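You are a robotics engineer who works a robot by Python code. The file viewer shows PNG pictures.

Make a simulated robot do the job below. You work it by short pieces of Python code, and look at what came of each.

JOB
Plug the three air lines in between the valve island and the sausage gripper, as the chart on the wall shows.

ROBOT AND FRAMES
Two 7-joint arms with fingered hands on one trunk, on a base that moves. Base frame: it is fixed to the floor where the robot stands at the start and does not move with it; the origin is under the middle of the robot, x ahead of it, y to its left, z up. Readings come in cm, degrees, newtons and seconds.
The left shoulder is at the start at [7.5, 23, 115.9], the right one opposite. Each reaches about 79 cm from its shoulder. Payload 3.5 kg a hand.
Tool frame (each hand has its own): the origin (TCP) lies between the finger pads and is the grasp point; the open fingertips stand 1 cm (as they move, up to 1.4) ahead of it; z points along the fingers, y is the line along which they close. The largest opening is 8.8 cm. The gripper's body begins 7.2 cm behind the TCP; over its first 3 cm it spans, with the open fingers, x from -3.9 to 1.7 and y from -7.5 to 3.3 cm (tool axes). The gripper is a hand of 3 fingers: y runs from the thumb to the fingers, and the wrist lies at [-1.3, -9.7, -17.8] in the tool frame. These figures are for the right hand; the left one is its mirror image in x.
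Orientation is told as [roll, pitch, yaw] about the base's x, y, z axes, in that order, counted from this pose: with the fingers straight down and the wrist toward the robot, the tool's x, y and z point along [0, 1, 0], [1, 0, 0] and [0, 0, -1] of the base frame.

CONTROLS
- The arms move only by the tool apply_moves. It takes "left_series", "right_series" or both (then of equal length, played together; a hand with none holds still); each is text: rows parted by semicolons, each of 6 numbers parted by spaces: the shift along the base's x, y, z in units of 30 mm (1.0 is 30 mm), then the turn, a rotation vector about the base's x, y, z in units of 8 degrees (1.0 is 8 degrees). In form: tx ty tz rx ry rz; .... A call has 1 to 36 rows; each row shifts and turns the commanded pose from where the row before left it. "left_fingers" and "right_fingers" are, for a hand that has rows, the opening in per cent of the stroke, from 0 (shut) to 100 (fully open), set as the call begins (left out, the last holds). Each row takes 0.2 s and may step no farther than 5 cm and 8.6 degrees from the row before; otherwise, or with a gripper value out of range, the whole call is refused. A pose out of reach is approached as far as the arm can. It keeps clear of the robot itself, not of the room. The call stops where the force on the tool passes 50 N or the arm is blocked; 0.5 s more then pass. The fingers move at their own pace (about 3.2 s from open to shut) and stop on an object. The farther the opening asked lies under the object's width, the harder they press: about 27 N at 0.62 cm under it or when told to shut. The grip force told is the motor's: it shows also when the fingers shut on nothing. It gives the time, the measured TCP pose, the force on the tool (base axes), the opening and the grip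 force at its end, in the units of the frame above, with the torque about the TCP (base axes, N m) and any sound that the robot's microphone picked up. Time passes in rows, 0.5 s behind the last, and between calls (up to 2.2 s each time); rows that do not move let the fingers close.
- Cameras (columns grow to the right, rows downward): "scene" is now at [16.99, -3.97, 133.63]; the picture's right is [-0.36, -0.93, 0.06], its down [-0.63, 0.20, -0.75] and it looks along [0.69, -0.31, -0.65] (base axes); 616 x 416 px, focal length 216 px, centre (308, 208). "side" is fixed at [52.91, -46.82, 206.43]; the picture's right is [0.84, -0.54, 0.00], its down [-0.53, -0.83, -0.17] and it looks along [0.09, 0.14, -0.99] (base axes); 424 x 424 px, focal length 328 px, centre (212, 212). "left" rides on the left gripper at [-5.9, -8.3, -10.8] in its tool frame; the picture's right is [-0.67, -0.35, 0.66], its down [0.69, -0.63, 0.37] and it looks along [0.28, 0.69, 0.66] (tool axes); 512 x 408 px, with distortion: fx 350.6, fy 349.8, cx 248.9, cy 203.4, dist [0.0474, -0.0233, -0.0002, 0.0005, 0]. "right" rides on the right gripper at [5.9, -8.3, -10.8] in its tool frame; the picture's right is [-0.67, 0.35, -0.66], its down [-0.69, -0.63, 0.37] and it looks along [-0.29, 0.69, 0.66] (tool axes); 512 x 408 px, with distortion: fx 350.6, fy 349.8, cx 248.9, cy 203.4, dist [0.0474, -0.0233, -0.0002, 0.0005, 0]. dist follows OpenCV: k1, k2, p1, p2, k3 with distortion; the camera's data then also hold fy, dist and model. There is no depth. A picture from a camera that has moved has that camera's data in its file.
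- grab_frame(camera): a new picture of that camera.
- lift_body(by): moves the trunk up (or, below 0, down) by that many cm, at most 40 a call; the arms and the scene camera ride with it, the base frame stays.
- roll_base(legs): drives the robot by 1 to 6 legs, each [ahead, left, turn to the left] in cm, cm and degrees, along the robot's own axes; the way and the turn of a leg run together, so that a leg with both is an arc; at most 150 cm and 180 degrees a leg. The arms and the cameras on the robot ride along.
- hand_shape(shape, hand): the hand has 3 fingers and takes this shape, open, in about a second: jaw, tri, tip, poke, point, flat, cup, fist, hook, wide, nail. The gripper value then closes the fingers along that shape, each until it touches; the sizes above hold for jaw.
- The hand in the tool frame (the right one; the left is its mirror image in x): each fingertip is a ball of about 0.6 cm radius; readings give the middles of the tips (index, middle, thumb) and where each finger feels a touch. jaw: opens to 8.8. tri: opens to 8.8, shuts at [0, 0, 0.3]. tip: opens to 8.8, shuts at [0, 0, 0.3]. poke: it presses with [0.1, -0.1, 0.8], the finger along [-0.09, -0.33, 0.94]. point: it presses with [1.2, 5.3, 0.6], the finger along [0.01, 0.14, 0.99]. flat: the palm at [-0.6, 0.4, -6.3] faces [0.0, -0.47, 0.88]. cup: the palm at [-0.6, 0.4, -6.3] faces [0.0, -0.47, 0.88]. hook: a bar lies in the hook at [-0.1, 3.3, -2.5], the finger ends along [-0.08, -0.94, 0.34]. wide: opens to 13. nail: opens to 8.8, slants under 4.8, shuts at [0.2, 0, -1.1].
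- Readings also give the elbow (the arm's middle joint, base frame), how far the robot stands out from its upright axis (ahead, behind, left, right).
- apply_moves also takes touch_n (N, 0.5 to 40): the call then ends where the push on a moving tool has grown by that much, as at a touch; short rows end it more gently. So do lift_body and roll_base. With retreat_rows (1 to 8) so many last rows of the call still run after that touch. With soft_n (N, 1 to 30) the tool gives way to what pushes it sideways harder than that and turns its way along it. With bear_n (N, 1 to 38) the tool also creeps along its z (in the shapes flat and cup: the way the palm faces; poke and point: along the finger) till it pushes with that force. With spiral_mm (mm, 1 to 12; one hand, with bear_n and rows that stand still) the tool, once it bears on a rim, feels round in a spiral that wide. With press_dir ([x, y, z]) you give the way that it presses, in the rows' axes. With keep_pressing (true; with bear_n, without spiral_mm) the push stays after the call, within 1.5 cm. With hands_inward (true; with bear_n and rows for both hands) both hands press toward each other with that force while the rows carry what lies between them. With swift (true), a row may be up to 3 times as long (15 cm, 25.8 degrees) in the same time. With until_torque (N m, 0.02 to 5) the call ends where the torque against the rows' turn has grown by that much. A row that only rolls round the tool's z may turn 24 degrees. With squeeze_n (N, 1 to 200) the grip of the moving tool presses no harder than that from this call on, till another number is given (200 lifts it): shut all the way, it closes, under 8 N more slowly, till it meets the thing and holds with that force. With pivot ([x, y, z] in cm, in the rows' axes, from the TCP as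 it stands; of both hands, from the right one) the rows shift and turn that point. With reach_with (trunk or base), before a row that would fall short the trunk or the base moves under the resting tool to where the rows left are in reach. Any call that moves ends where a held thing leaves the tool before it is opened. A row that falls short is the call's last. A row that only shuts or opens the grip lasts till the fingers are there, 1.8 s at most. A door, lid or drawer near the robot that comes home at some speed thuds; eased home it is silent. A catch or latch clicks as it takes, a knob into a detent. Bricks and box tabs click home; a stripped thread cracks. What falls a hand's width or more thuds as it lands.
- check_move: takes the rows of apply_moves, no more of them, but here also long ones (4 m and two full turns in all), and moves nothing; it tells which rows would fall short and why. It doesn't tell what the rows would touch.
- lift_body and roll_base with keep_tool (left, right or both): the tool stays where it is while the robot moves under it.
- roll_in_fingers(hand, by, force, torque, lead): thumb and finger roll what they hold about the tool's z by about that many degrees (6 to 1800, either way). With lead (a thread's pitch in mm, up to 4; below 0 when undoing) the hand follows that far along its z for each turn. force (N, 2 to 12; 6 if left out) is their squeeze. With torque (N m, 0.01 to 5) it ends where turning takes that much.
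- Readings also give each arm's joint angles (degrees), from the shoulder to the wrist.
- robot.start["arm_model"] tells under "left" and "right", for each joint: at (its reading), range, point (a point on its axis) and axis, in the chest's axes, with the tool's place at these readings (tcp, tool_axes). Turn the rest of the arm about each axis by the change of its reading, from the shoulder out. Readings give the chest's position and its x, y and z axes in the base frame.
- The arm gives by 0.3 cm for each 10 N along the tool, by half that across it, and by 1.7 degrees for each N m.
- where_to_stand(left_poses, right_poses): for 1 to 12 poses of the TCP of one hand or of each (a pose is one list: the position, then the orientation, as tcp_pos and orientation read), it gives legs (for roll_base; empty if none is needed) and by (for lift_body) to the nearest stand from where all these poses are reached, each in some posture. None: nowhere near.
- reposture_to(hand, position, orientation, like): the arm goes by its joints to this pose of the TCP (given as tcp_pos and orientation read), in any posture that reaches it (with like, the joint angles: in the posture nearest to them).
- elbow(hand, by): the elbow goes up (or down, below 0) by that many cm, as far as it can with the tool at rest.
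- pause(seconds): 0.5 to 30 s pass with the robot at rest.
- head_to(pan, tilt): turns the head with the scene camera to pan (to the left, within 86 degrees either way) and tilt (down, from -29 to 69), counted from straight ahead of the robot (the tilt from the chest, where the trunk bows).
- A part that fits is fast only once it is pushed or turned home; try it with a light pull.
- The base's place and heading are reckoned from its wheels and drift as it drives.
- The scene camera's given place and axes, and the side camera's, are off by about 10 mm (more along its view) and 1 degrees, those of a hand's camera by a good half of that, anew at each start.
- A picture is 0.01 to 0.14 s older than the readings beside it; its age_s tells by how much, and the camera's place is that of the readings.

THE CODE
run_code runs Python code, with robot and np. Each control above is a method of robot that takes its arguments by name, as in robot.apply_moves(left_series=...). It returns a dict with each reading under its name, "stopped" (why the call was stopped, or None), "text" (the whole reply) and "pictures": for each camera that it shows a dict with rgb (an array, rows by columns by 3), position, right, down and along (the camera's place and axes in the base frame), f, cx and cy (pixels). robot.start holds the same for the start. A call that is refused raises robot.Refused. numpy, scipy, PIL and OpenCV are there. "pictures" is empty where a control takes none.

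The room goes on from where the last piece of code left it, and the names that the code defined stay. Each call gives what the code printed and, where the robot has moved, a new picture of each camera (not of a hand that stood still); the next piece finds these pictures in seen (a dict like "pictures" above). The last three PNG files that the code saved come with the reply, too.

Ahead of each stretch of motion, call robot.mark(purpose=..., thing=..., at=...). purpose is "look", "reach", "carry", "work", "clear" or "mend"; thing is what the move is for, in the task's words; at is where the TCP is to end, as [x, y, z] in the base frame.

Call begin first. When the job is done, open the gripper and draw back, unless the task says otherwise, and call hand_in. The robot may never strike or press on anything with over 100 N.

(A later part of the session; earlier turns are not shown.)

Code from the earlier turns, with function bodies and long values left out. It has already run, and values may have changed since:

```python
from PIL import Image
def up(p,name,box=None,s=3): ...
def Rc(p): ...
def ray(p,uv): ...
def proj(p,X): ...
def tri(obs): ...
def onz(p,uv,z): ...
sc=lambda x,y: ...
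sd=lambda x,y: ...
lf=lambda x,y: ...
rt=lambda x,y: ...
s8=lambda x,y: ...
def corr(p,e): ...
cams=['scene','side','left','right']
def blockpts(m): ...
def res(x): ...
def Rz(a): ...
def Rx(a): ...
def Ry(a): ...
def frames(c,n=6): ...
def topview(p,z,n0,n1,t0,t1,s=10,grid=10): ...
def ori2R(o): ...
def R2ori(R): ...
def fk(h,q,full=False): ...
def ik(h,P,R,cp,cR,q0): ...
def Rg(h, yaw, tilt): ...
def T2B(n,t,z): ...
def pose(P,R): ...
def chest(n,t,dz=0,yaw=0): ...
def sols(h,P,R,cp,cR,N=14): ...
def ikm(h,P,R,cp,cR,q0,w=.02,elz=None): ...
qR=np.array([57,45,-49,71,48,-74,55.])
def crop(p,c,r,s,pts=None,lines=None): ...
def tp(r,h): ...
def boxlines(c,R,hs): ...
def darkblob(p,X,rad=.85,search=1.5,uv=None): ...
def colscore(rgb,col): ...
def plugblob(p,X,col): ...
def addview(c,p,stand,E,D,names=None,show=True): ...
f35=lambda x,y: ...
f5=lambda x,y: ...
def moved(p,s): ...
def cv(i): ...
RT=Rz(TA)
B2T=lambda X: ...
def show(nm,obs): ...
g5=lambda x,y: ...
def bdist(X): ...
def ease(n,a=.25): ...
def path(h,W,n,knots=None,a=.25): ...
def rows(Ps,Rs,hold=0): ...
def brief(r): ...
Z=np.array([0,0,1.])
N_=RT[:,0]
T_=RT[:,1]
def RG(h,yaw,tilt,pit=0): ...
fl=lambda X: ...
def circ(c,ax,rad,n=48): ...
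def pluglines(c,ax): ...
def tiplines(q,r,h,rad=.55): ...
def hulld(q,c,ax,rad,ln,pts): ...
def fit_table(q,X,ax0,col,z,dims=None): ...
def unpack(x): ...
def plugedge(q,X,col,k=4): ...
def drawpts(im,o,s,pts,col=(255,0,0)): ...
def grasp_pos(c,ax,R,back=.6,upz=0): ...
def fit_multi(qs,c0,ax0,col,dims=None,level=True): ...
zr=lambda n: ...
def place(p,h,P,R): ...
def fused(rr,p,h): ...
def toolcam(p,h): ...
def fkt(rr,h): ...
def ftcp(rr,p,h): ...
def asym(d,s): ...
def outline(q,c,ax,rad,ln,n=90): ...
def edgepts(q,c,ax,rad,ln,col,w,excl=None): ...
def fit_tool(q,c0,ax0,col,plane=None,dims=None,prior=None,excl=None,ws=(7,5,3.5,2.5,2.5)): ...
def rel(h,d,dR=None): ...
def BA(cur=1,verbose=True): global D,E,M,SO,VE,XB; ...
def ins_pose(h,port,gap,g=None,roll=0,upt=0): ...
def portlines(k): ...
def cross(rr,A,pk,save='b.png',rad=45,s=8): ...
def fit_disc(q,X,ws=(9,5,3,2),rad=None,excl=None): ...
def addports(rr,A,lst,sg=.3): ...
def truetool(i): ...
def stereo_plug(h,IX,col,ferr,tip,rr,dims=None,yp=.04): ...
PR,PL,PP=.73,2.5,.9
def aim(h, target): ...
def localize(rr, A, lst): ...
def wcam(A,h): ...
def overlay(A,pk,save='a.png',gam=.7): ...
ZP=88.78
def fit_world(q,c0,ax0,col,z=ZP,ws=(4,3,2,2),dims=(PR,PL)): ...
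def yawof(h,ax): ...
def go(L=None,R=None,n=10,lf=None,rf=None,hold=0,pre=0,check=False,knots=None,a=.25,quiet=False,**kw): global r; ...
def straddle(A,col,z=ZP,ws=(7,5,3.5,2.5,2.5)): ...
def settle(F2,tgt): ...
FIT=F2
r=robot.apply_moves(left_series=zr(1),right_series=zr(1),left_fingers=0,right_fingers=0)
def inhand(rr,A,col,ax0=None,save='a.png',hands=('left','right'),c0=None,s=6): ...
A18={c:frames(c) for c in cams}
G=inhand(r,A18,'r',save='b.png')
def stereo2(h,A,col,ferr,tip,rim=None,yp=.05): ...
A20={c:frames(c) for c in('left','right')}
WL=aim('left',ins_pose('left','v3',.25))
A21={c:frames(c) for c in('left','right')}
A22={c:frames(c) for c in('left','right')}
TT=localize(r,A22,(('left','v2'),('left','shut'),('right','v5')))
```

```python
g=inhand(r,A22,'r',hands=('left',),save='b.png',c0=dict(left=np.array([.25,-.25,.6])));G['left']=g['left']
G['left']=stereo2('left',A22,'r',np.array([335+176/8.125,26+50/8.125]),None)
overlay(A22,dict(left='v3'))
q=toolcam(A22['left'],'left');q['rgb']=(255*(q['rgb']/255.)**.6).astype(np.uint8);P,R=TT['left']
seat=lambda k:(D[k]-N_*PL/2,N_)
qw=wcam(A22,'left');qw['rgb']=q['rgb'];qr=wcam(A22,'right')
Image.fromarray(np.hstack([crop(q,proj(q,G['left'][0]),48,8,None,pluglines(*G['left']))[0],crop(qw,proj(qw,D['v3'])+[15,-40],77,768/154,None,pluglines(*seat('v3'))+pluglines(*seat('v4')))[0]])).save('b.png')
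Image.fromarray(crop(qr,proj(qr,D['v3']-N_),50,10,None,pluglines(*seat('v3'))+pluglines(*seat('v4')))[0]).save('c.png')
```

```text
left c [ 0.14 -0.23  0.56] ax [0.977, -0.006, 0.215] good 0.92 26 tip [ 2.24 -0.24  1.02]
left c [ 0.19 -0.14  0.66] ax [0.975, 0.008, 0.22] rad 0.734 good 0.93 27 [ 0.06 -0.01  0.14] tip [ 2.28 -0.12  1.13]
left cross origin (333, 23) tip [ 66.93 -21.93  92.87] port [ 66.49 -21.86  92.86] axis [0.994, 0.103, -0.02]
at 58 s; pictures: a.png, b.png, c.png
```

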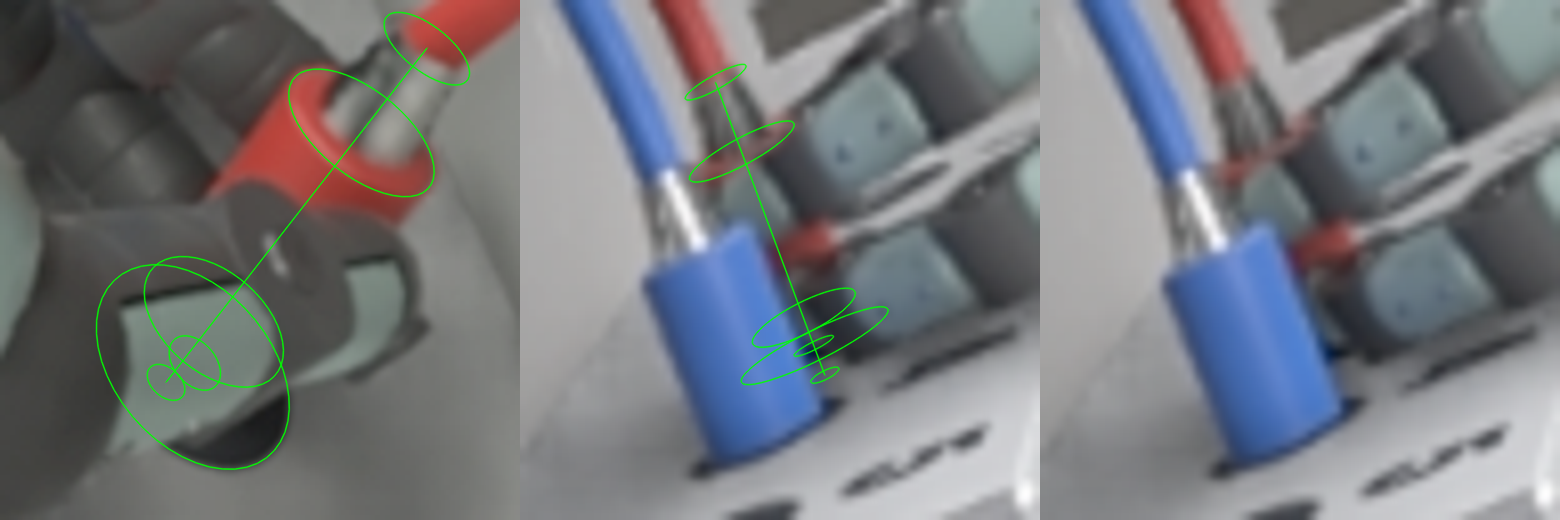

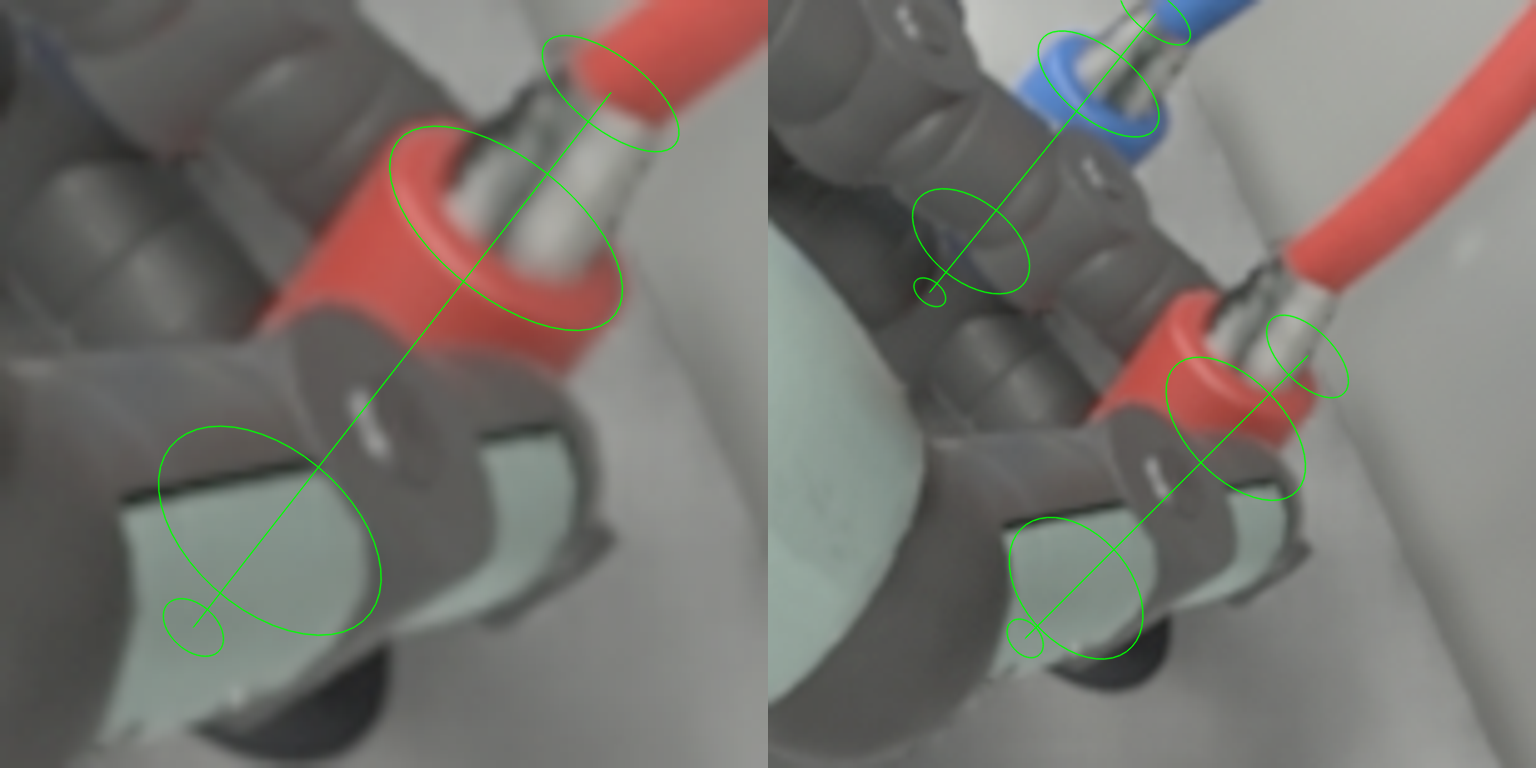

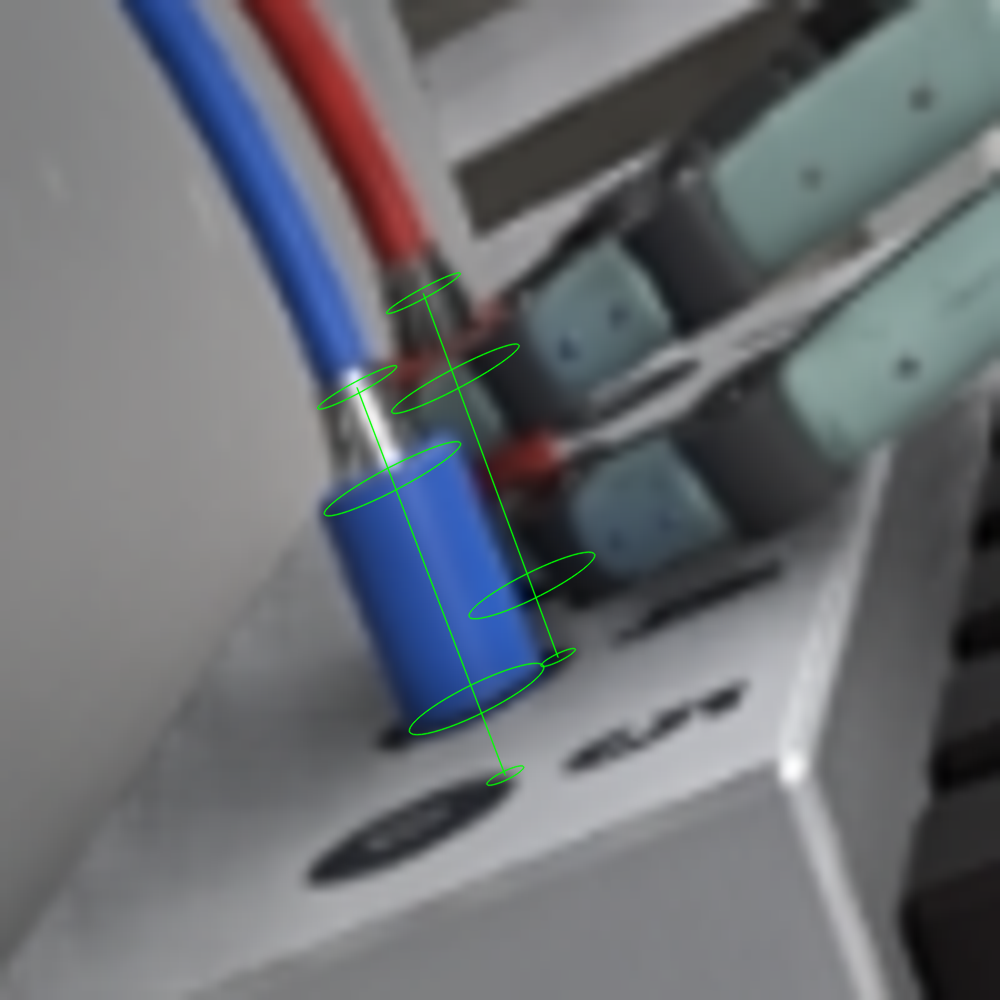

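```python
def swing(h,pt,dR):
    Pt,Rt=TT[h];return aim(h,(pt+dR@(Pt-pt),dR@Rt))
WL=swing('left',D['v3']+N_*.4,RT@Rz(-7)@Ry(-1.2)@RT.T);print(B2T(WL[0][0]-tp(r,'left')[0]))
robot.mark(purpose='mend',thing='red air line plug askew in port 3',at=fl(WL[-1][0]))
go(WL,rel('right',[0,0,0]),n=5,hold=1,bear_n=6,press_dir=fl(N_))
r23=r;A23={c:frames(c) for c in('left','right')}
TT=localize(r,A23,(('left','v2'),('left','shut'),('right','v5')))
g=inhand(r,A23,'r',hands=('left',),save='b.png',c0=dict(left=np.array([.25,-.25,.6])));G['left']=g['left']
overlay(A23,dict(left='v3'))
def seatview(A,h,ks,save='c.png'):
    o='right' if h=='left' else 'left';L=sum([pluglines(*seat(k)) for k in ks],[]);qw=wcam(A,h);qr=wcam(A,o)
    Image.fromarray(np.hstack([crop(qw,proj(qw,D[ks[0]]-N_*1.5),64,6,None,L)[0],crop(qr,proj(qr,D[ks[0]]-N_),40,9.6,None,L)[0]])).save(save)
seatview(A23,'left',['v3','v4'])
```

```text
[-0.05  0.3  -0.05]
stopped: None t 59.5 {'left_touch': [[-0.62, 0.57, 0.32], [1.01, 0.39, 0.48], [-0.17, -0.87, 0.29]], 'right_touch': [[0.47, 0.6, 0.36], [-0.81, 0.51, 0.4], [0.1, -0.79, 0.18]], "left joints allow a turn about the tool's z of": [200.0, -20.0], "right joints allow a turn about the tool's z of": [160.0, -180.0]}
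left T [ 64.32 -22.06  93.59] ori [ 12.5   -0.6  -90.85] F [-9.44 -4.22  1.6 ] tq [-0.02 -0.03 -0.1 ] w 0.36 26.8 
    tips [[-0.59, 0.78, 0.39], [1.04, 0.62, 0.29], [-0.33, -1.17, 0.26]] q [ 71.  53. -80.  82. 128. -48. -56.] el [ 40.   4. 120.]
right T [ 64.58 -57.03  93.46] ori [-12.6    0.1   94.35] F [-10.13   1.91  -0.5 ] tq [ 0.03  0.02 -0.02] w 0.62 26.7 
    tips [[0.56, 0.93, 0.36], [-0.85, 0.76, 0.28], [0.14, -1.25, 0.11]] q [ 43.  39. -24.  76. 110. -95. -48.] el [ 36. -75. 107.]
left v2 [-0.1  0.1] 12 1.0
left shut [-0.23  0.04] 26 1.0
  corr [ 0.02  0.02 -0.04] [0.07 0.   0.05]
right v5 [ 0.26 -0.04] 43 1.0
  corr [ 0.03 -0.01 -0.02] [-0.03  0.   -0.05]
left c [ 0.23 -0.12  0.62] ax [0.974, -0.005, 0.224] good 0.96 24 tip [ 2.32 -0.13  1.1 ]
left cross origin (333, 23) tip [ 66.96 -22.03  92.9 ] port [ 66.49 -21.86  92.86] axis [1.0, -0.009, -0.006]
at 60 s; pictures: scene, left, side, b.png, a.png, c.png
```

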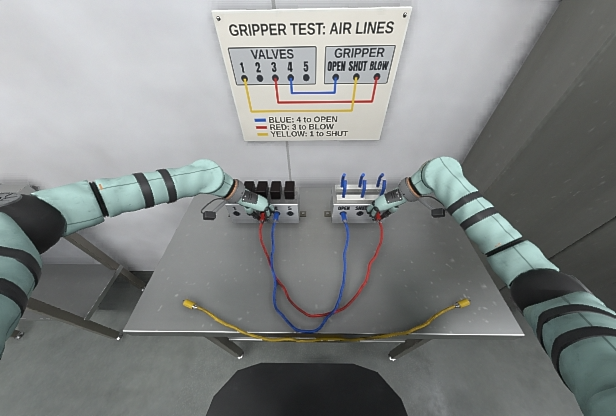

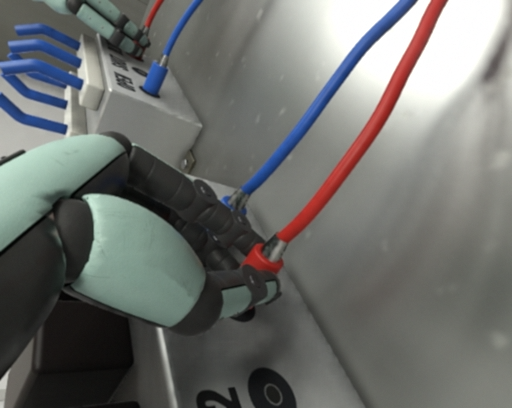

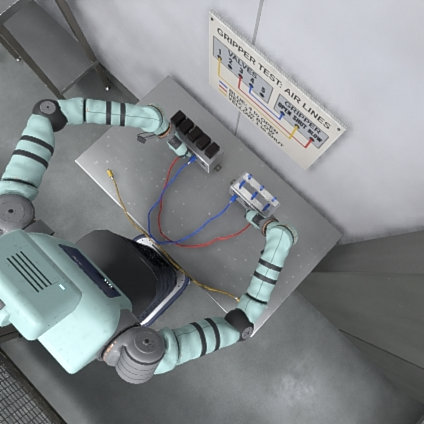

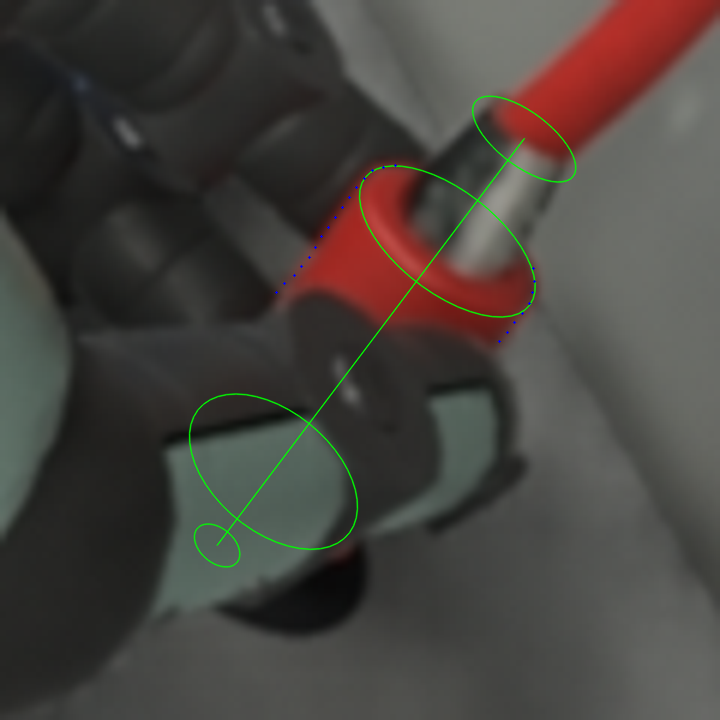

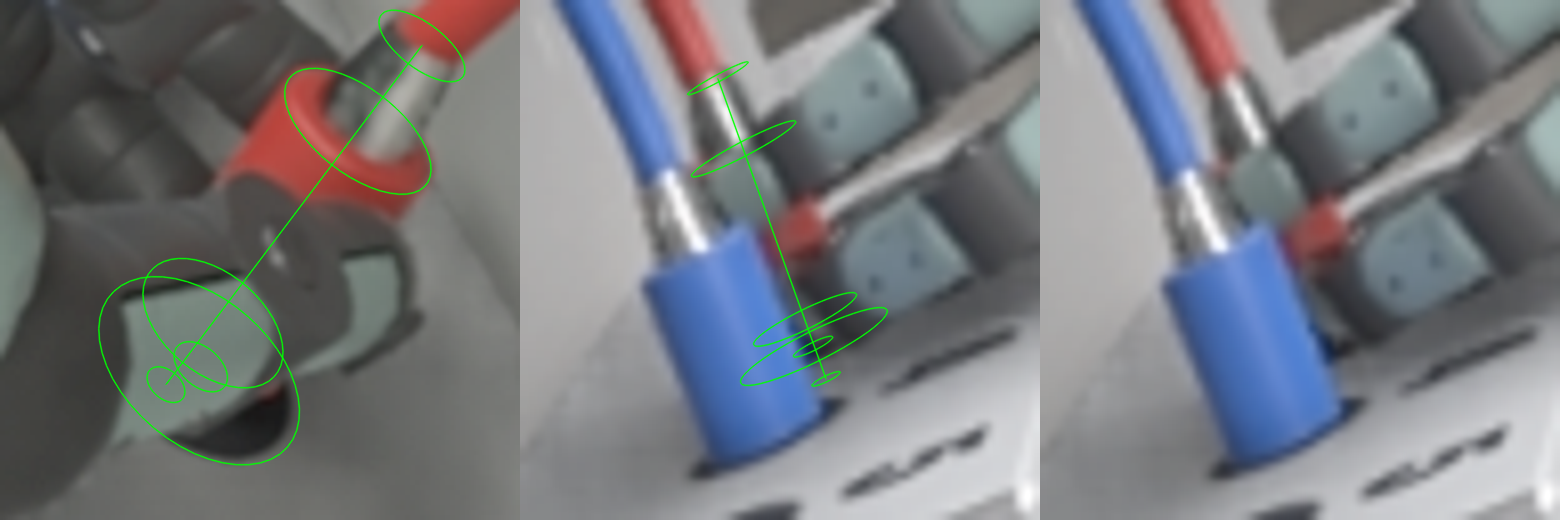

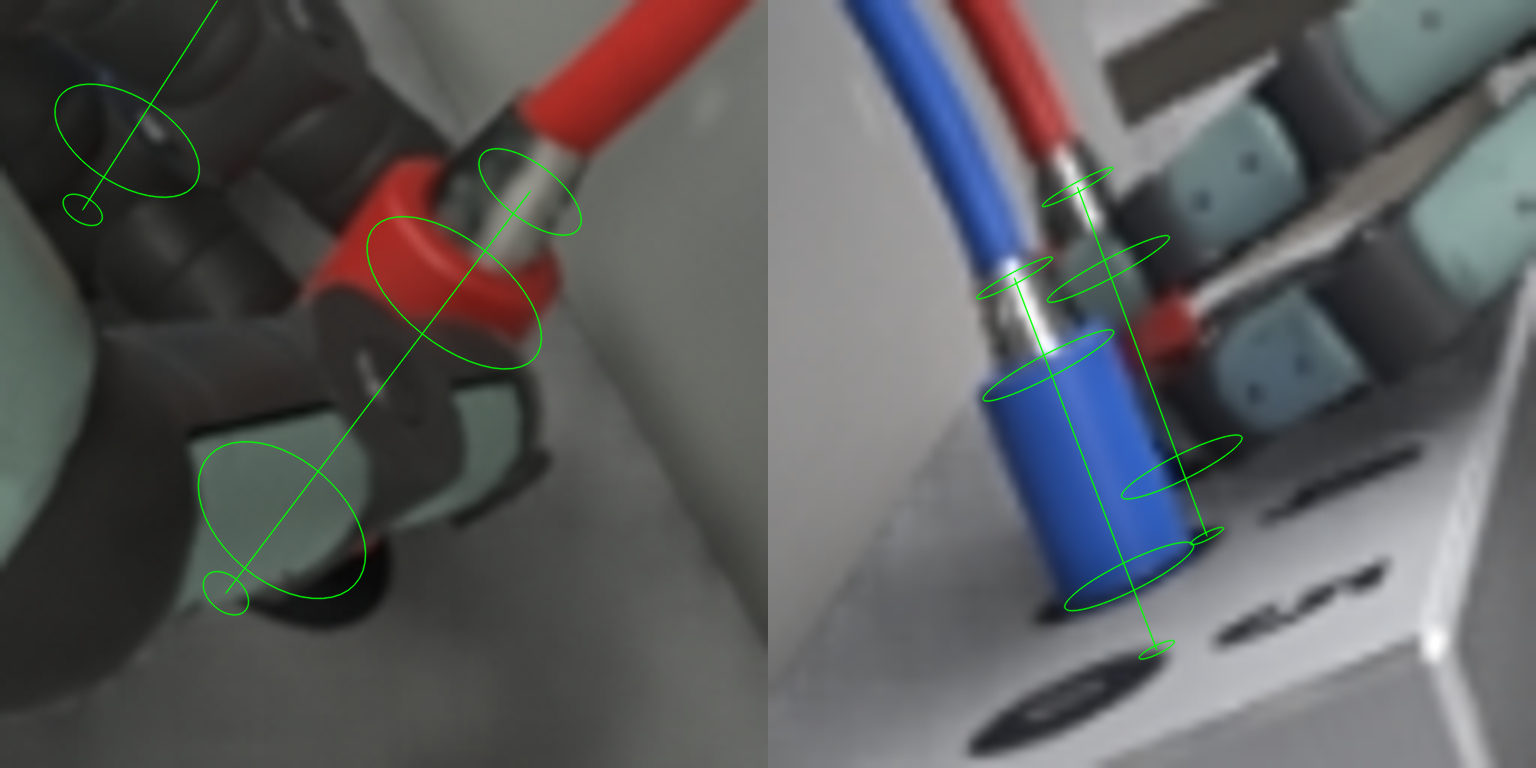

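```python
robot.mark(purpose='work',thing='red air line plug into port 3',at=fl(rel('left',[.6,.2,0])[0][0]))
go(rel('left',[0,.2,-.1]),None,n=1,hold=9,bear_n=22,press_dir=fl(N_))
r24=r;A24={c:frames(c) for c in('left','right')}
TT=localize(r,A24,(('left','v2'),('left','shut'),('right','v5')))
seatview(A24,'left',['v3','v4'])
```

```text
stopped: None t 61.7 {'left_mean force': [-14.69, -8.93, 2.9], 'left_touch': [[-0.62, 0.61, 0.39], [1.16, 0.57, 0.5], [-0.31, -0.97, 0.35]], 'right_mean force': [-7.58, 0.62, -1.18], 'right_touch': [[0.52, 0.66, 0.29], [-0.77, 0.5, 0.35], [-0.08, -0.86, 0.21]], "left joints allow a turn about the tool's z of": [190.0, -20.0], 'heard': 'snap'}
left T [ 64.87 -22.05  93.47] ori [ 12.3   -0.5  -91.15] F [-22.24  -4.45   2.9 ] tq [ 0.01  0.14 -0.17] w 0.42 27.3 
    tips [[-0.59, 0.78, 0.39], [1.01, 0.8, 0.29], [-0.33, -1.17, 0.26]] q [ 71.  52. -79.  79. 129. -50. -58.] el [ 41.   4. 120.]
right T [ 64.51 -56.99  93.5 ] ori [-12.5   -0.1   94.85] F [-4.95  2.52 -2.5 ] tq [ 0.02  0.01 -0.02] w 0.62 27.1 
    tips [[0.56, 0.93, 0.36], [-0.85, 0.76, 0.28], [-0.03, -1.21, 0.18]] q [ 43.  39. -24.  76. 110. -95. -49.] el [ 36. -75. 107.]
left v2 [-0.14  0.1 ] 12 1.0
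left shut [-0.43 -0.03] 26 1.0
  corr [ 0.04  0.02 -0.04] [0.06 0.   0.08]
right v5 [0.4  0.02] 37 0.97
  corr [ 0.05 -0.03 -0.06] [-0.1   0.01 -0.08]
at 62 s; pictures: scene, left, side, c.png
```

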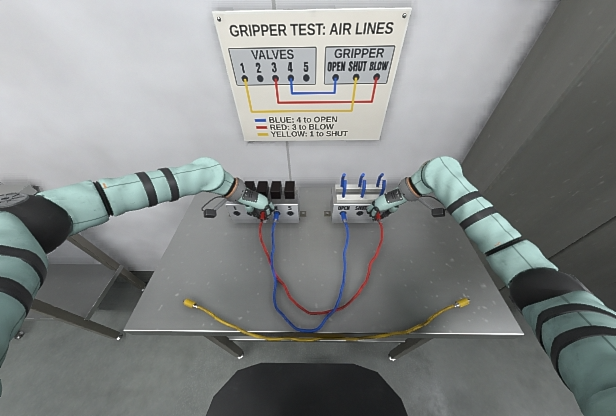

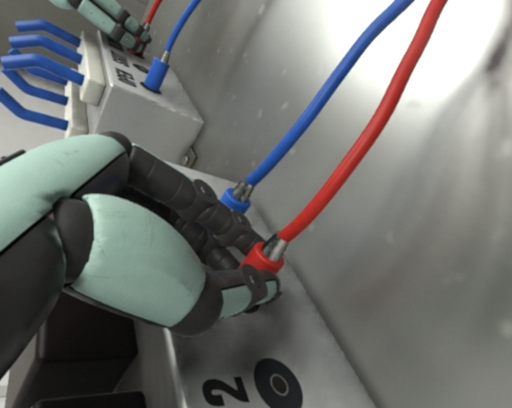

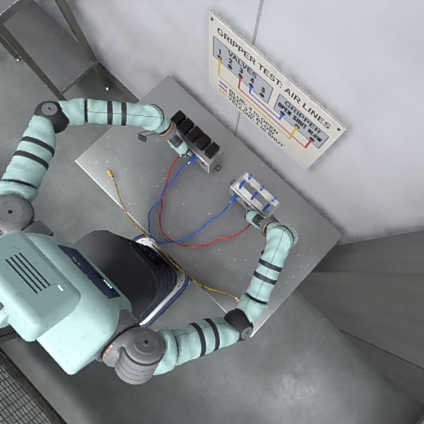

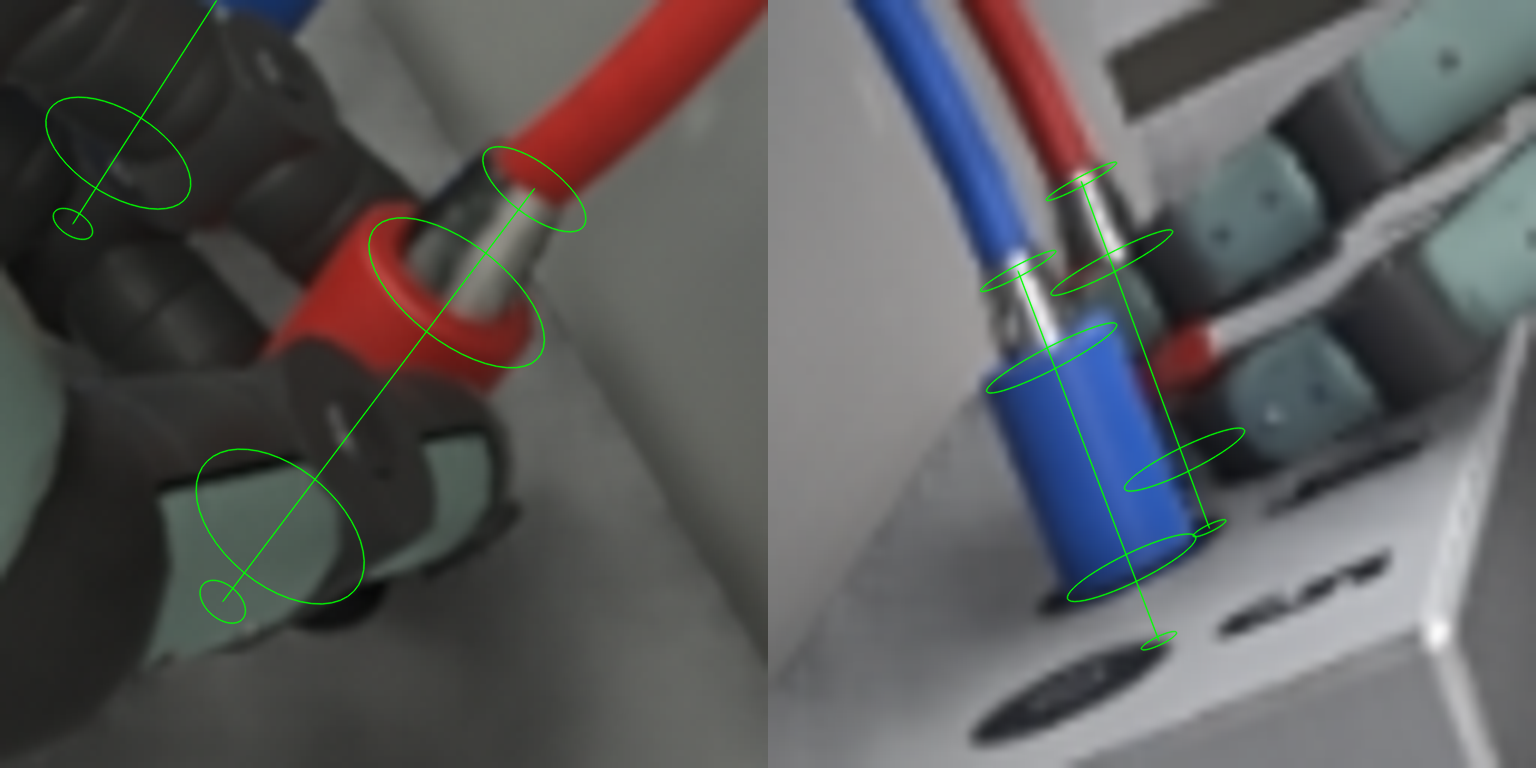

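```python
robot.mark(purpose='work',thing='light pull on the red air line plugs',at=fl(tp(r,'left')[0]))
go(rel('left',[0,-.25,.03]),rel('right',[0,0,0]),n=2,hold=5,bear_n=5,press_dir=fl(-N_))
r25=r;A25={c:frames(c) for c in cams}
TT=localize(r,A25,(('left','v2'),('left','shut'),('right','v5')))
seatview(A25,'left',['v3','v4']);seatview(A25,'right',['blow','open'],'b.png')
def scenecam(p):
    q=corr(p,E['scene']);return q
for nm,p in(('now',A25['scene']),('A18',A18['scene'])):
  q=corr(p,E['scene'])
  for h,u,a in(('left',(189,304),Rz(-25)@T_),('right',(465,304),-Rz(25)@T_)):
    c,ax,g,n=fit_world(q,onz(q,u,88.85),a,'y',z=88.85,ws=(4,3,2,2));print(nm,h,B2T(c),yawof(h,ax),g,n);FIT[h]=(c,ax)
q=cv(12)
for h,k,a in(('left','yL',T_),('right','yR',-T_),('left','rL',Rz(12)@T_)):
    c,ax,g,n=fit_world(q,D[k],a,k[0],z=88.85,ws=(3,2,2));print('start',h,B2T(c),yawof(h,ax),B2T(D[k]))
```

```text
stopped: None t 63.6 {'left_mean force': [4.46, -0.99, 3.16], 'left_touch': [[-0.5, 0.54, 0.4], [1.11, 0.46, 0.35], [-0.15, -0.84, 0.28]], 'right_mean force': [2.44, 0.59, 1.02], 'right_touch': [[0.48, 0.52, 0.28], [-0.9, 0.51, 0.44], [-0.09, -0.98, 0.31]], "left joints allow a turn about the tool's z of": [200.0, -20.0], "right joints allow a turn about the tool's z of": [160.0, -190.0]}
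left T [ 64.46 -21.99  93.42] ori [ 12.8   -0.5  -90.65] F [ 5.17 -2.88  3.  ] tq [ 0.01 -0.04 -0.07] w 0.42 27.5 
    tips [[-0.45, 0.79, 0.45], [1.12, 0.79, 0.3], [0.03, -1.22, 0.19]] q [ 71.  54. -80.  84. 126. -47. -55.] el [ 40.   5. 120.]
right T [ 64.28 -57.02  93.48] ori [-12.7    0.    94.55] F [5.67 0.08 0.6 ] tq [-0.02 -0.01 -0.08] w 0.54 27.4 
    tips [[0.51, 0.87, 0.44], [-0.85, 0.76, 0.28], [-0.13, -1.27, 0.2]] q [ 41.  40. -23.  79. 110. -94. -48.] el [ 35. -76. 107.]
left v2 [-0.14  0.07] 10 1.0
left shut [-0.44 -0.01] 24 1.0
  corr [ 0.05  0.02 -0.04] [0.08 0.   0.09]
right v5 [0.26 0.09] 39 0.97
  corr [ 0.03 -0.03 -0.07] [-0.12  0.01 -0.05]
now left [40.42 -7.12 88.85] -18.851484395568498 0.9565217391304348 69
now right [ 41.04 -73.23  88.85] 17.417617178774826 1.0 66
A18 left [40.42 -7.1  88.85] -18.152983066423904 0.9565217391304348 69
A18 right [ 41.06 -73.25  88.85] 13.99776142695086 0.9411764705882353 68
start left [40.43 -4.98 88.85] 1.341391008140953 [40.37 -4.73 88.85]
start right [ 40.39 -73.97  88.85] -1.899721483355408 [ 40.35 -74.38  88.85]
start left [47.88 -7.2  88.85] 12.419334330692681 [47.83 -6.96 88.85]
at 64 s; pictures: scene, left, side, c.png, b.png
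```

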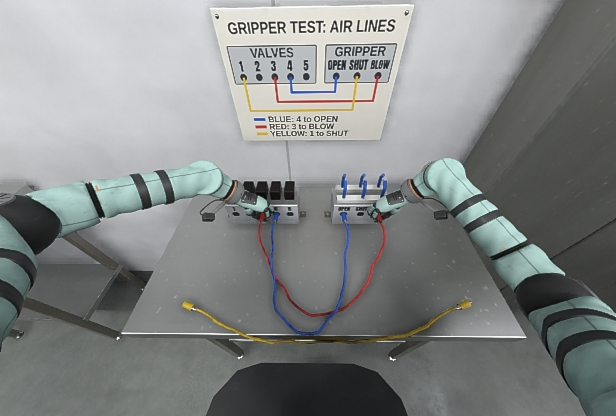

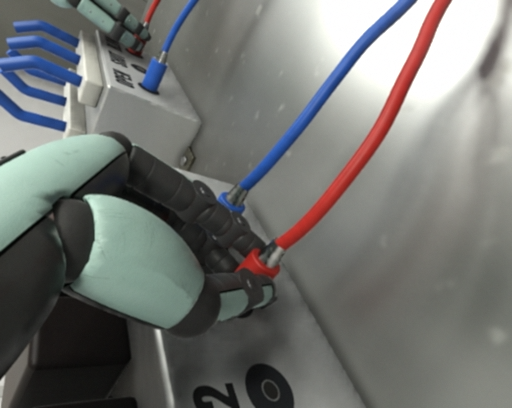

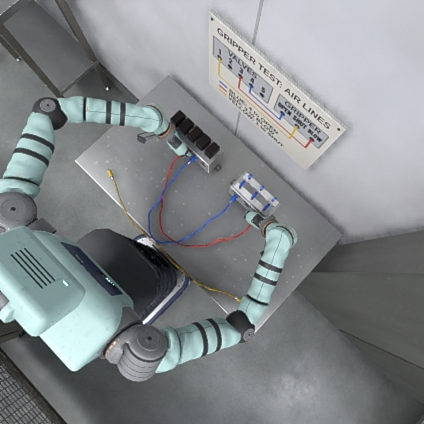

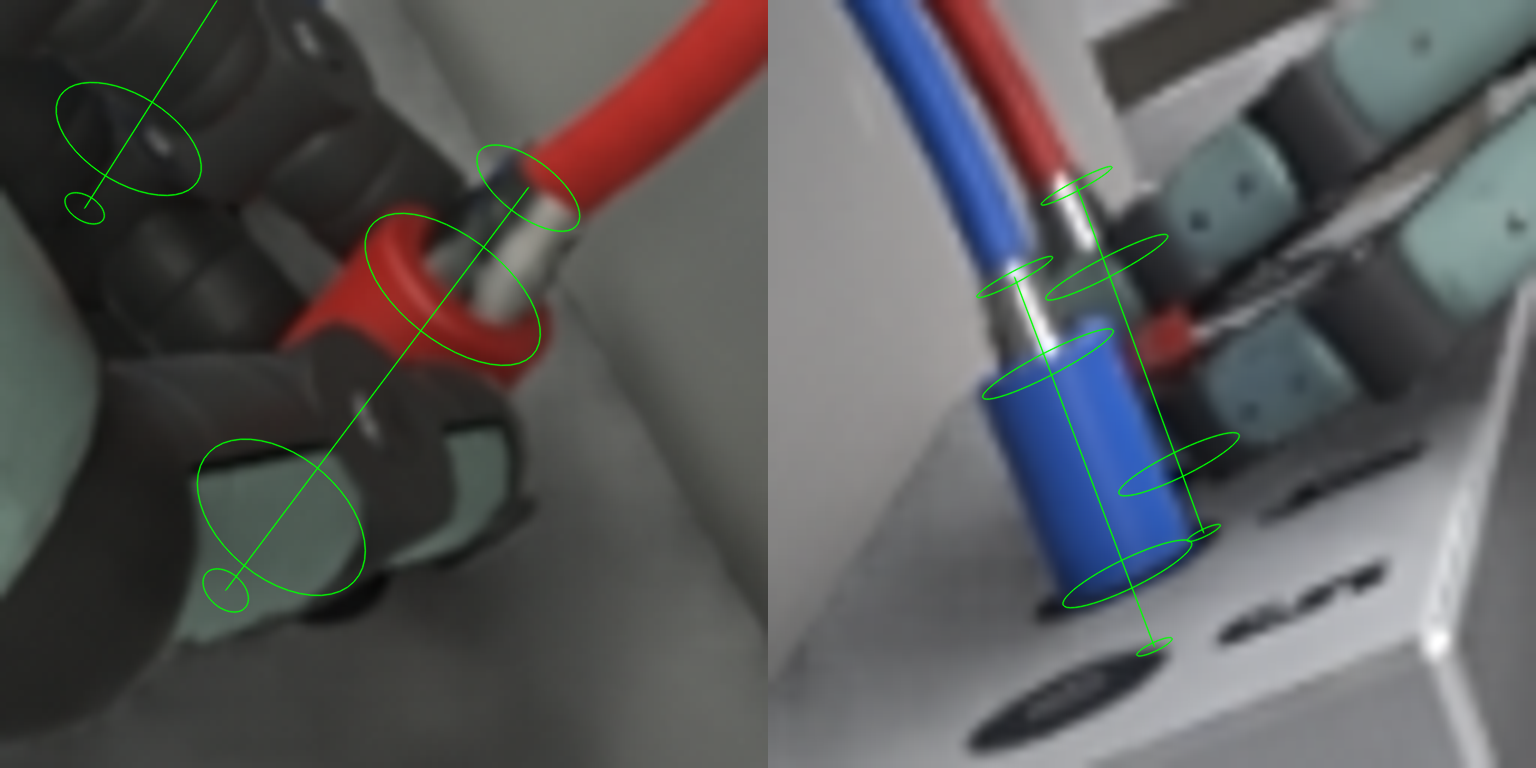

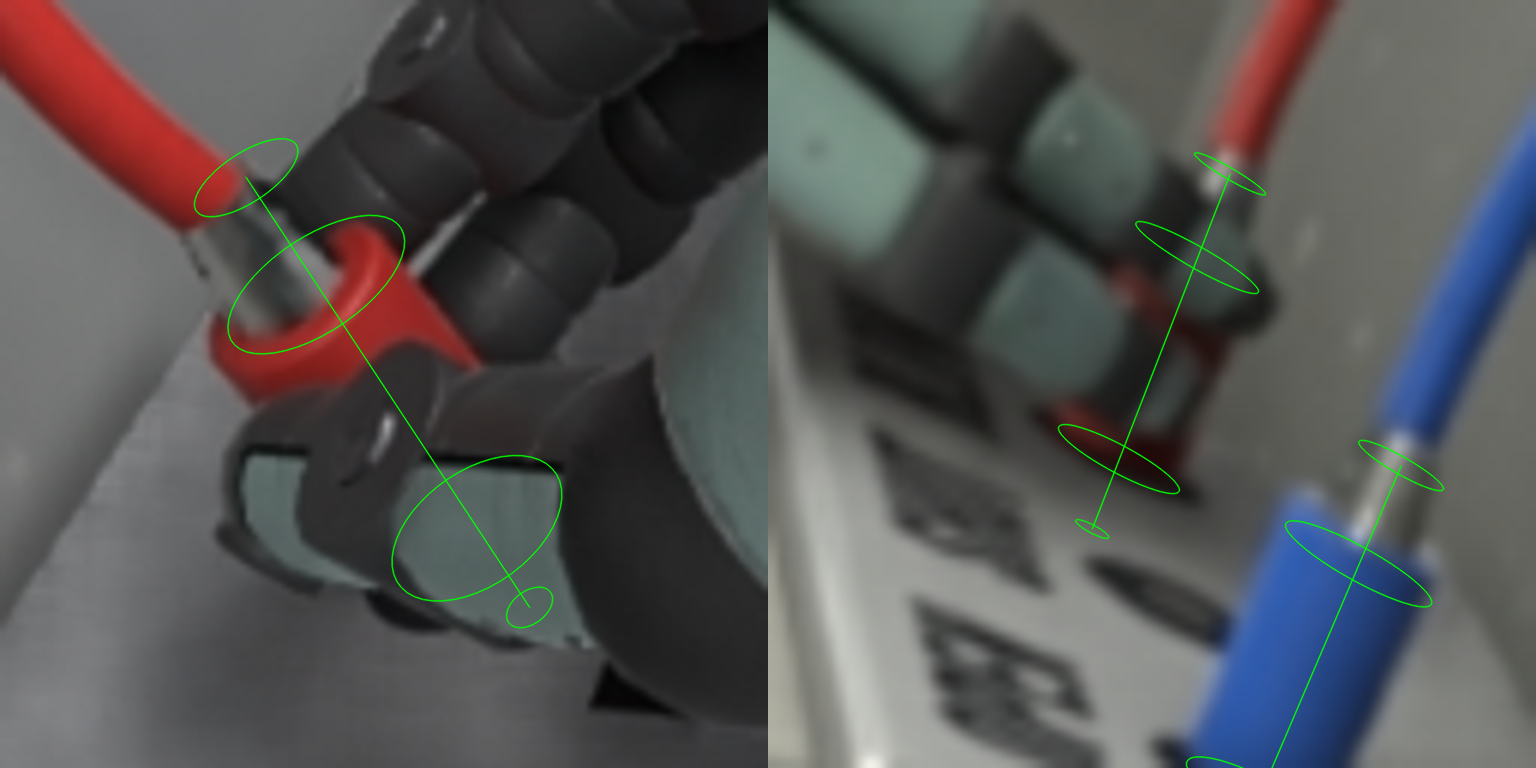

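```python
cL=T2B(40.38,-6.9,ZP);cR=T2B(41.0,-73.55,ZP);aL=Rz(-19)@T_;aR=-Rz(17)@T_;RLy=RG('left',-19,9);RRy=RG('right',17,9)
cp=np.array(r['chest position']);cRm=np.array(r['chest axes']).T
for h,c,a,R in(('left',cL,aL,RLy),('right',cR,aR,RRy)):
    for u in(0,3.5):
        q,e=ikm(h,grasp_pos(c,a,R,upz=u),R,cp,cRm,qR);print(h,u,round(e,2),q.round(),B2T(cRm@fk(h,q,True)[2][3]+cp))
WL1=rel('left',[-1.3,0,3.3]);WR1=rel('right',[-1.3,0,3.3])
WL2=[(T2B(51,-11.5,96),RG('left',-48,10)),(grasp_pos(cL,aL,RLy,upz=3),RLy),(grasp_pos(cL,aL,RLy,upz=.5),RLy)]
WR2=[(T2B(52,-68,96),RG('right',50,10)),(grasp_pos(cR,aR,RRy,upz=3),RRy),(grasp_pos(cR,aR,RRy,upz=.5),RRy)]
go(WL1+WL2,WR1+WR2,n=24,knots=[0,.1,.52,.88,1],a=.15,check=True)
```

```text
left 0 0.0 [-14.  63. -20. 142.  38. -73.  54.] [ 10.04  14.25 109.07]
left 3.5 1.19 [-17.  35.   0. 144.  55. -94.  31.] [ 6.56  5.18 99.78]
right 0 0.0 [-15.  93. -26. 134.  25. -43.  72.] [ 13.95 -90.32 123.43]
right 3.5 0.0 [-22. 102. -17. 138.  26. -41.  77.] [ 14.89 -89.93 128.2 ]
left_series max step 2.2659307425426753 4.976346547418096
right_series max step 2.2398114317950966 5.19721525434535
left hand would fall short: row 18, 19 (row 18: joint 4 at its end (1 is at the shoulder); short by 1.4 cm and 4.0 degrees; another posture of the arm reaches the last pose; with reach_with the robot looks for a place from which the rows are in reach)
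left fingertips at the last pose, as now bent (base frame): [[41.2, 1.5, 89.0], [41.4, 3.0, 89.4], [39.3, 2.1, 89.3]]
right fingertips at the last pose, as now bent (base frame): [[57.0, -60.7, 89.0], [57.6, -61.8, 89.3], [55.5, -62.2, 89.3]]
at 64 s; pictures: scene, side
```

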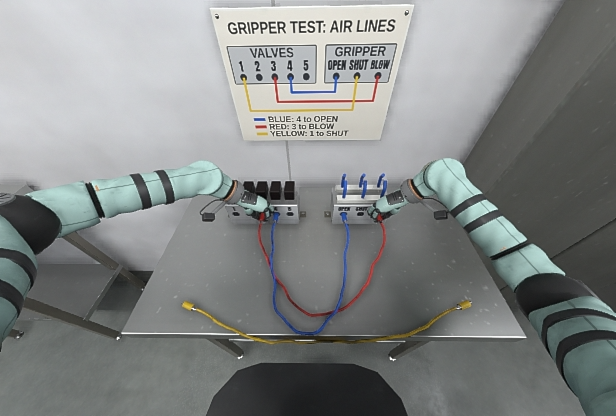

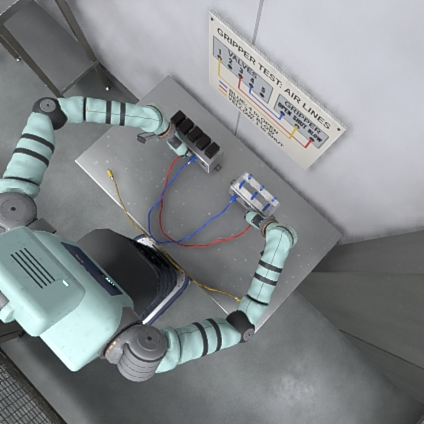

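```python
WL=rel('left',[-1.2,.1,1.8]);WR=rel('right',[-1.2,0,1.8])
robot.mark(purpose='clear',thing='red air line',at=fl(WR[-1][0]+Z*4))
go(WL,WR,n=3,pre=4,lf=24,rf=30)
if r['stopped'] is None:
    r=robot.lift_body(by=4);brief(r)
    WL2[0]=(T2B(51,-11.5,97),RG('left',-48,10));WR2[0]=(T2B(52,-68,97),RG('right',50,10))
    KN=[0,.47,.86,1];go(WL2,WR2,n=18,knots=KN,a=.2,check=True)
r26=r;A26={c:frames(c) for c in cams}
```

```text
stopped: None t 67.0 {"left joints allow a turn about the tool's z of": [200.0, -20.0], "right joints allow a turn about the tool's z of": [160.0, -190.0]}
left T [ 63.04 -21.89  95.12] ori [ 12.8   -0.4  -90.65] F [ 0.34  0.12 -0.1 ] tq [-0.04 -0.   -0.01] w 2.06 0.1 
    tips [[-0.51, 1.59, 0.4], [1.02, 1.74, 0.32], [0.07, -1.86, 0.34]] q [ 72.  57. -80.  89. 124. -46. -51.] el [ 40.   6. 121.]
right T [ 63.05 -57.04  95.14] ori [-12.6    0.1   94.65] F [0.05 0.19 0.8 ] tq [-0.01  0.01  0.  ] w 2.59 0.1 
    tips [[0.45, 1.97, 0.44], [-0.89, 1.96, 0.24], [0.06, -1.99, 0.18]] q [ 41.  42. -23.  84. 112. -95. -44.] el [ 35. -77. 108.]
stopped: None t 68.1 {}
left T [ 63.17 -21.89  99.02] ori [ 12.6   -0.5  -90.55] F [-0.56 -0.18 -1.  ] tq [0. 0. 0.] w 2.06 0.1 
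    tips [[-0.51, 1.59, 0.4], [1.02, 1.74, 0.32], [0.07, -1.86, 0.34]] q [ 55.  49. -54.  86. 113. -66. -42.] el [ 37.   5. 119.]
right T [ 62.97 -56.99  99.03] ori [-12.5   -0.1   94.65] F [-0.12 -0.07  0.5 ] tq [0.03 0.03 0.  ] w 2.59 0.1 
    tips [[0.45, 1.97, 0.44], [-0.89, 1.96, 0.24], [0.06, -1.99, 0.18]] q [ 44.  47. -33.  82. 116. -87. -48.] el [ 34. -79. 115.]
left_series max step 2.835906410656036 6.27748403104301
right_series max step 2.9921745687710133 6.586045903271552
every row is in reach
left fingertips at the last pose, as now bent (base frame): [[42.1, 1.5, 89.2], [42.3, 2.9, 89.6], [38.8, 2.3, 89.4]]
right fingertips at the last pose, as now bent (base frame): [[58.1, -60.1, 89.2], [58.8, -61.3, 89.5], [54.9, -62.5, 89.5]]
at 68 s; pictures: scene, right, left, side
```

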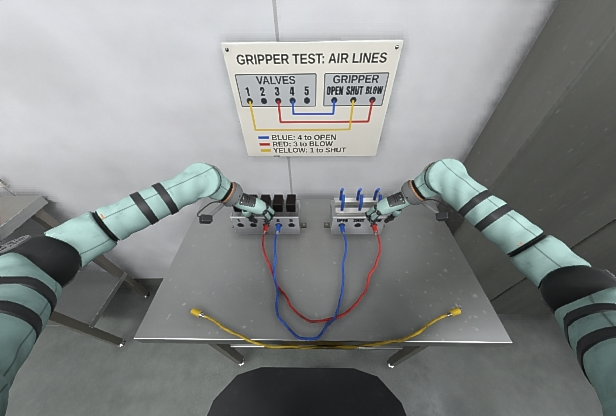

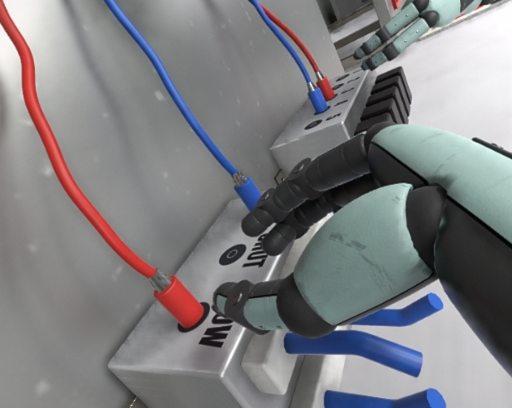

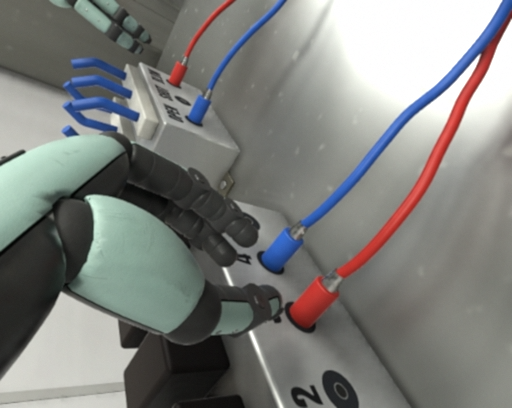

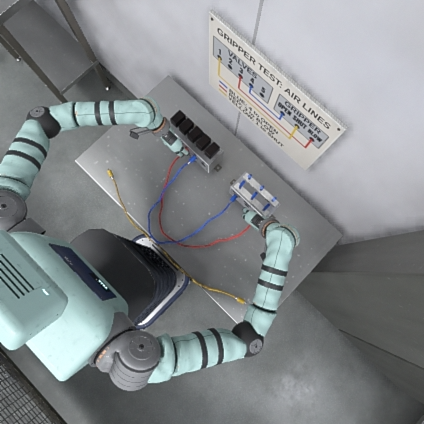

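```python
TT=localize(r,A26,(('left','v2'),('left','shut'),('right','shut'),('right','v5')))
for h,k,col in(('left','v3','r'),('left','v4','b'),('left','open','b'),('left','blow','r'),('right','blow','r'),('right','v4','b')):
    c0=seat(k)[0];pr=lambda c,ax:[B2T(c-c0)[1]/.03,B2T(ax)[1]/.02]
    c,ax,rad,g,pts=fit_tool(wcam(A26,h),c0,N_,col,dims=(PR,PL),prior=pr,ws=(4,3,2,2));print(h,k,B2T(c-c0),B2T(ax),round(g,2))
q=corr(A26['scene'],E['scene'])
for h,c,a in(('left',cL,aL),('right',cR,aR)):
    c,ax,g,n=fit_world(q,c,a,'y',z=88.85,ws=(4,3,2,2));print(h,B2T(c),yawof(h,ax),g,n)
robot.mark(purpose='reach',thing='both plugs of the yellow air line',at=fl(WR2[-1][0]))
go(WL2,WR2,n=18,knots=KN,a=.2,lf=40,rf=40)
r27=r;A27={c:frames(c) for c in('left','right')};FIT=dict(left=(cL,aL),right=(cR,aR));F2=straddle(A27,'y',ws=(12,9,7,5,3.5,2.5,2.5))
```

```text
left v2 [-0.08  0.2 ] 51 0.98
left shut [-0.1   0.06] 47 0.94
  corr [-0.06  0.11 -0.08] [-0.03  0.04  0.1 ]
right shut [0.17 0.01] 72 1.0
right v5 [ 0.3  -0.01] 38 0.97
  corr [ 0.03 -0.09 -0.06] [-0.03 -0.   -0.05]
left v3 [-0.06  0.01  0.01] [1.   0.01 0.02] 0.97
left v4 [ 0.04 -0.   -0.09] [ 1.   -0.    0.06] 1.0
left open [-0.16 -0.    0.07] [ 1.   -0.   -0.02] 0.91
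left blow [-0.12 -0.    0.1 ] [1.   0.   0.02] 0.8
right blow [ 0.02 -0.01 -0.14] [0.99 0.01 0.11] 0.97
right v4 [-0.07  0.    0.07] [1. 0. 0.] 0.85
left [40.46 -7.1  88.85] -19.145337996494597 0.9701492537313433 67
right [ 41.07 -73.26  88.85] 17.133074520275752 0.9701492537313433 67
stopped: None t 72.7 {"left joints allow a turn about the tool's z of": [320.0, -110.0], "right joints allow a turn about the tool's z of": [100.0, -270.0]}
left T [40.02 -7.52 89.66] ori [  9.4    0.2  -19.05] F [-0.02 -0.51  0.8 ] tq [-0.01  0.    0.01] w 3.31 0.0 
    tips [[-0.49, 2.33, 0.43], [0.92, 2.32, 0.3], [-0.05, -2.39, 0.3]] q [ -1.  73. -42. 136.  26. -65.  69.] el [ 14.  16. 117.]
right T [ 40.61 -72.93  89.63] ori [-9.3   0.   16.85] F [0.46 0.2  0.7 ] tq [-0.01  0.    0.01] w 3.47 0.1 
    tips [[0.48, 2.26, 0.31], [-0.8, 2.34, 0.35], [-0.01, -2.46, 0.25]] q [-24.  58.  -6. 128.  45. -58.  30.] el [  5. -85. 113.]
left [39.94 -7.49 89.66] tips z [89.15 89.5  89.36]
   [40.51 -6.89 88.78] -20.1 0.709 0.81 tool [0.59 0.35 0.98] [0.99 0.02 0.16]
right [ 40.68 -72.98  89.68] tips z [89.29 89.46 89.44]
   [ 40.97 -73.19  88.78] 19.8 0.698 0.77 tool [-0.13  0.22  0.93] [-0.99  0.05  0.16]
at 73 s; pictures: scene, right, left, side, a.png
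```

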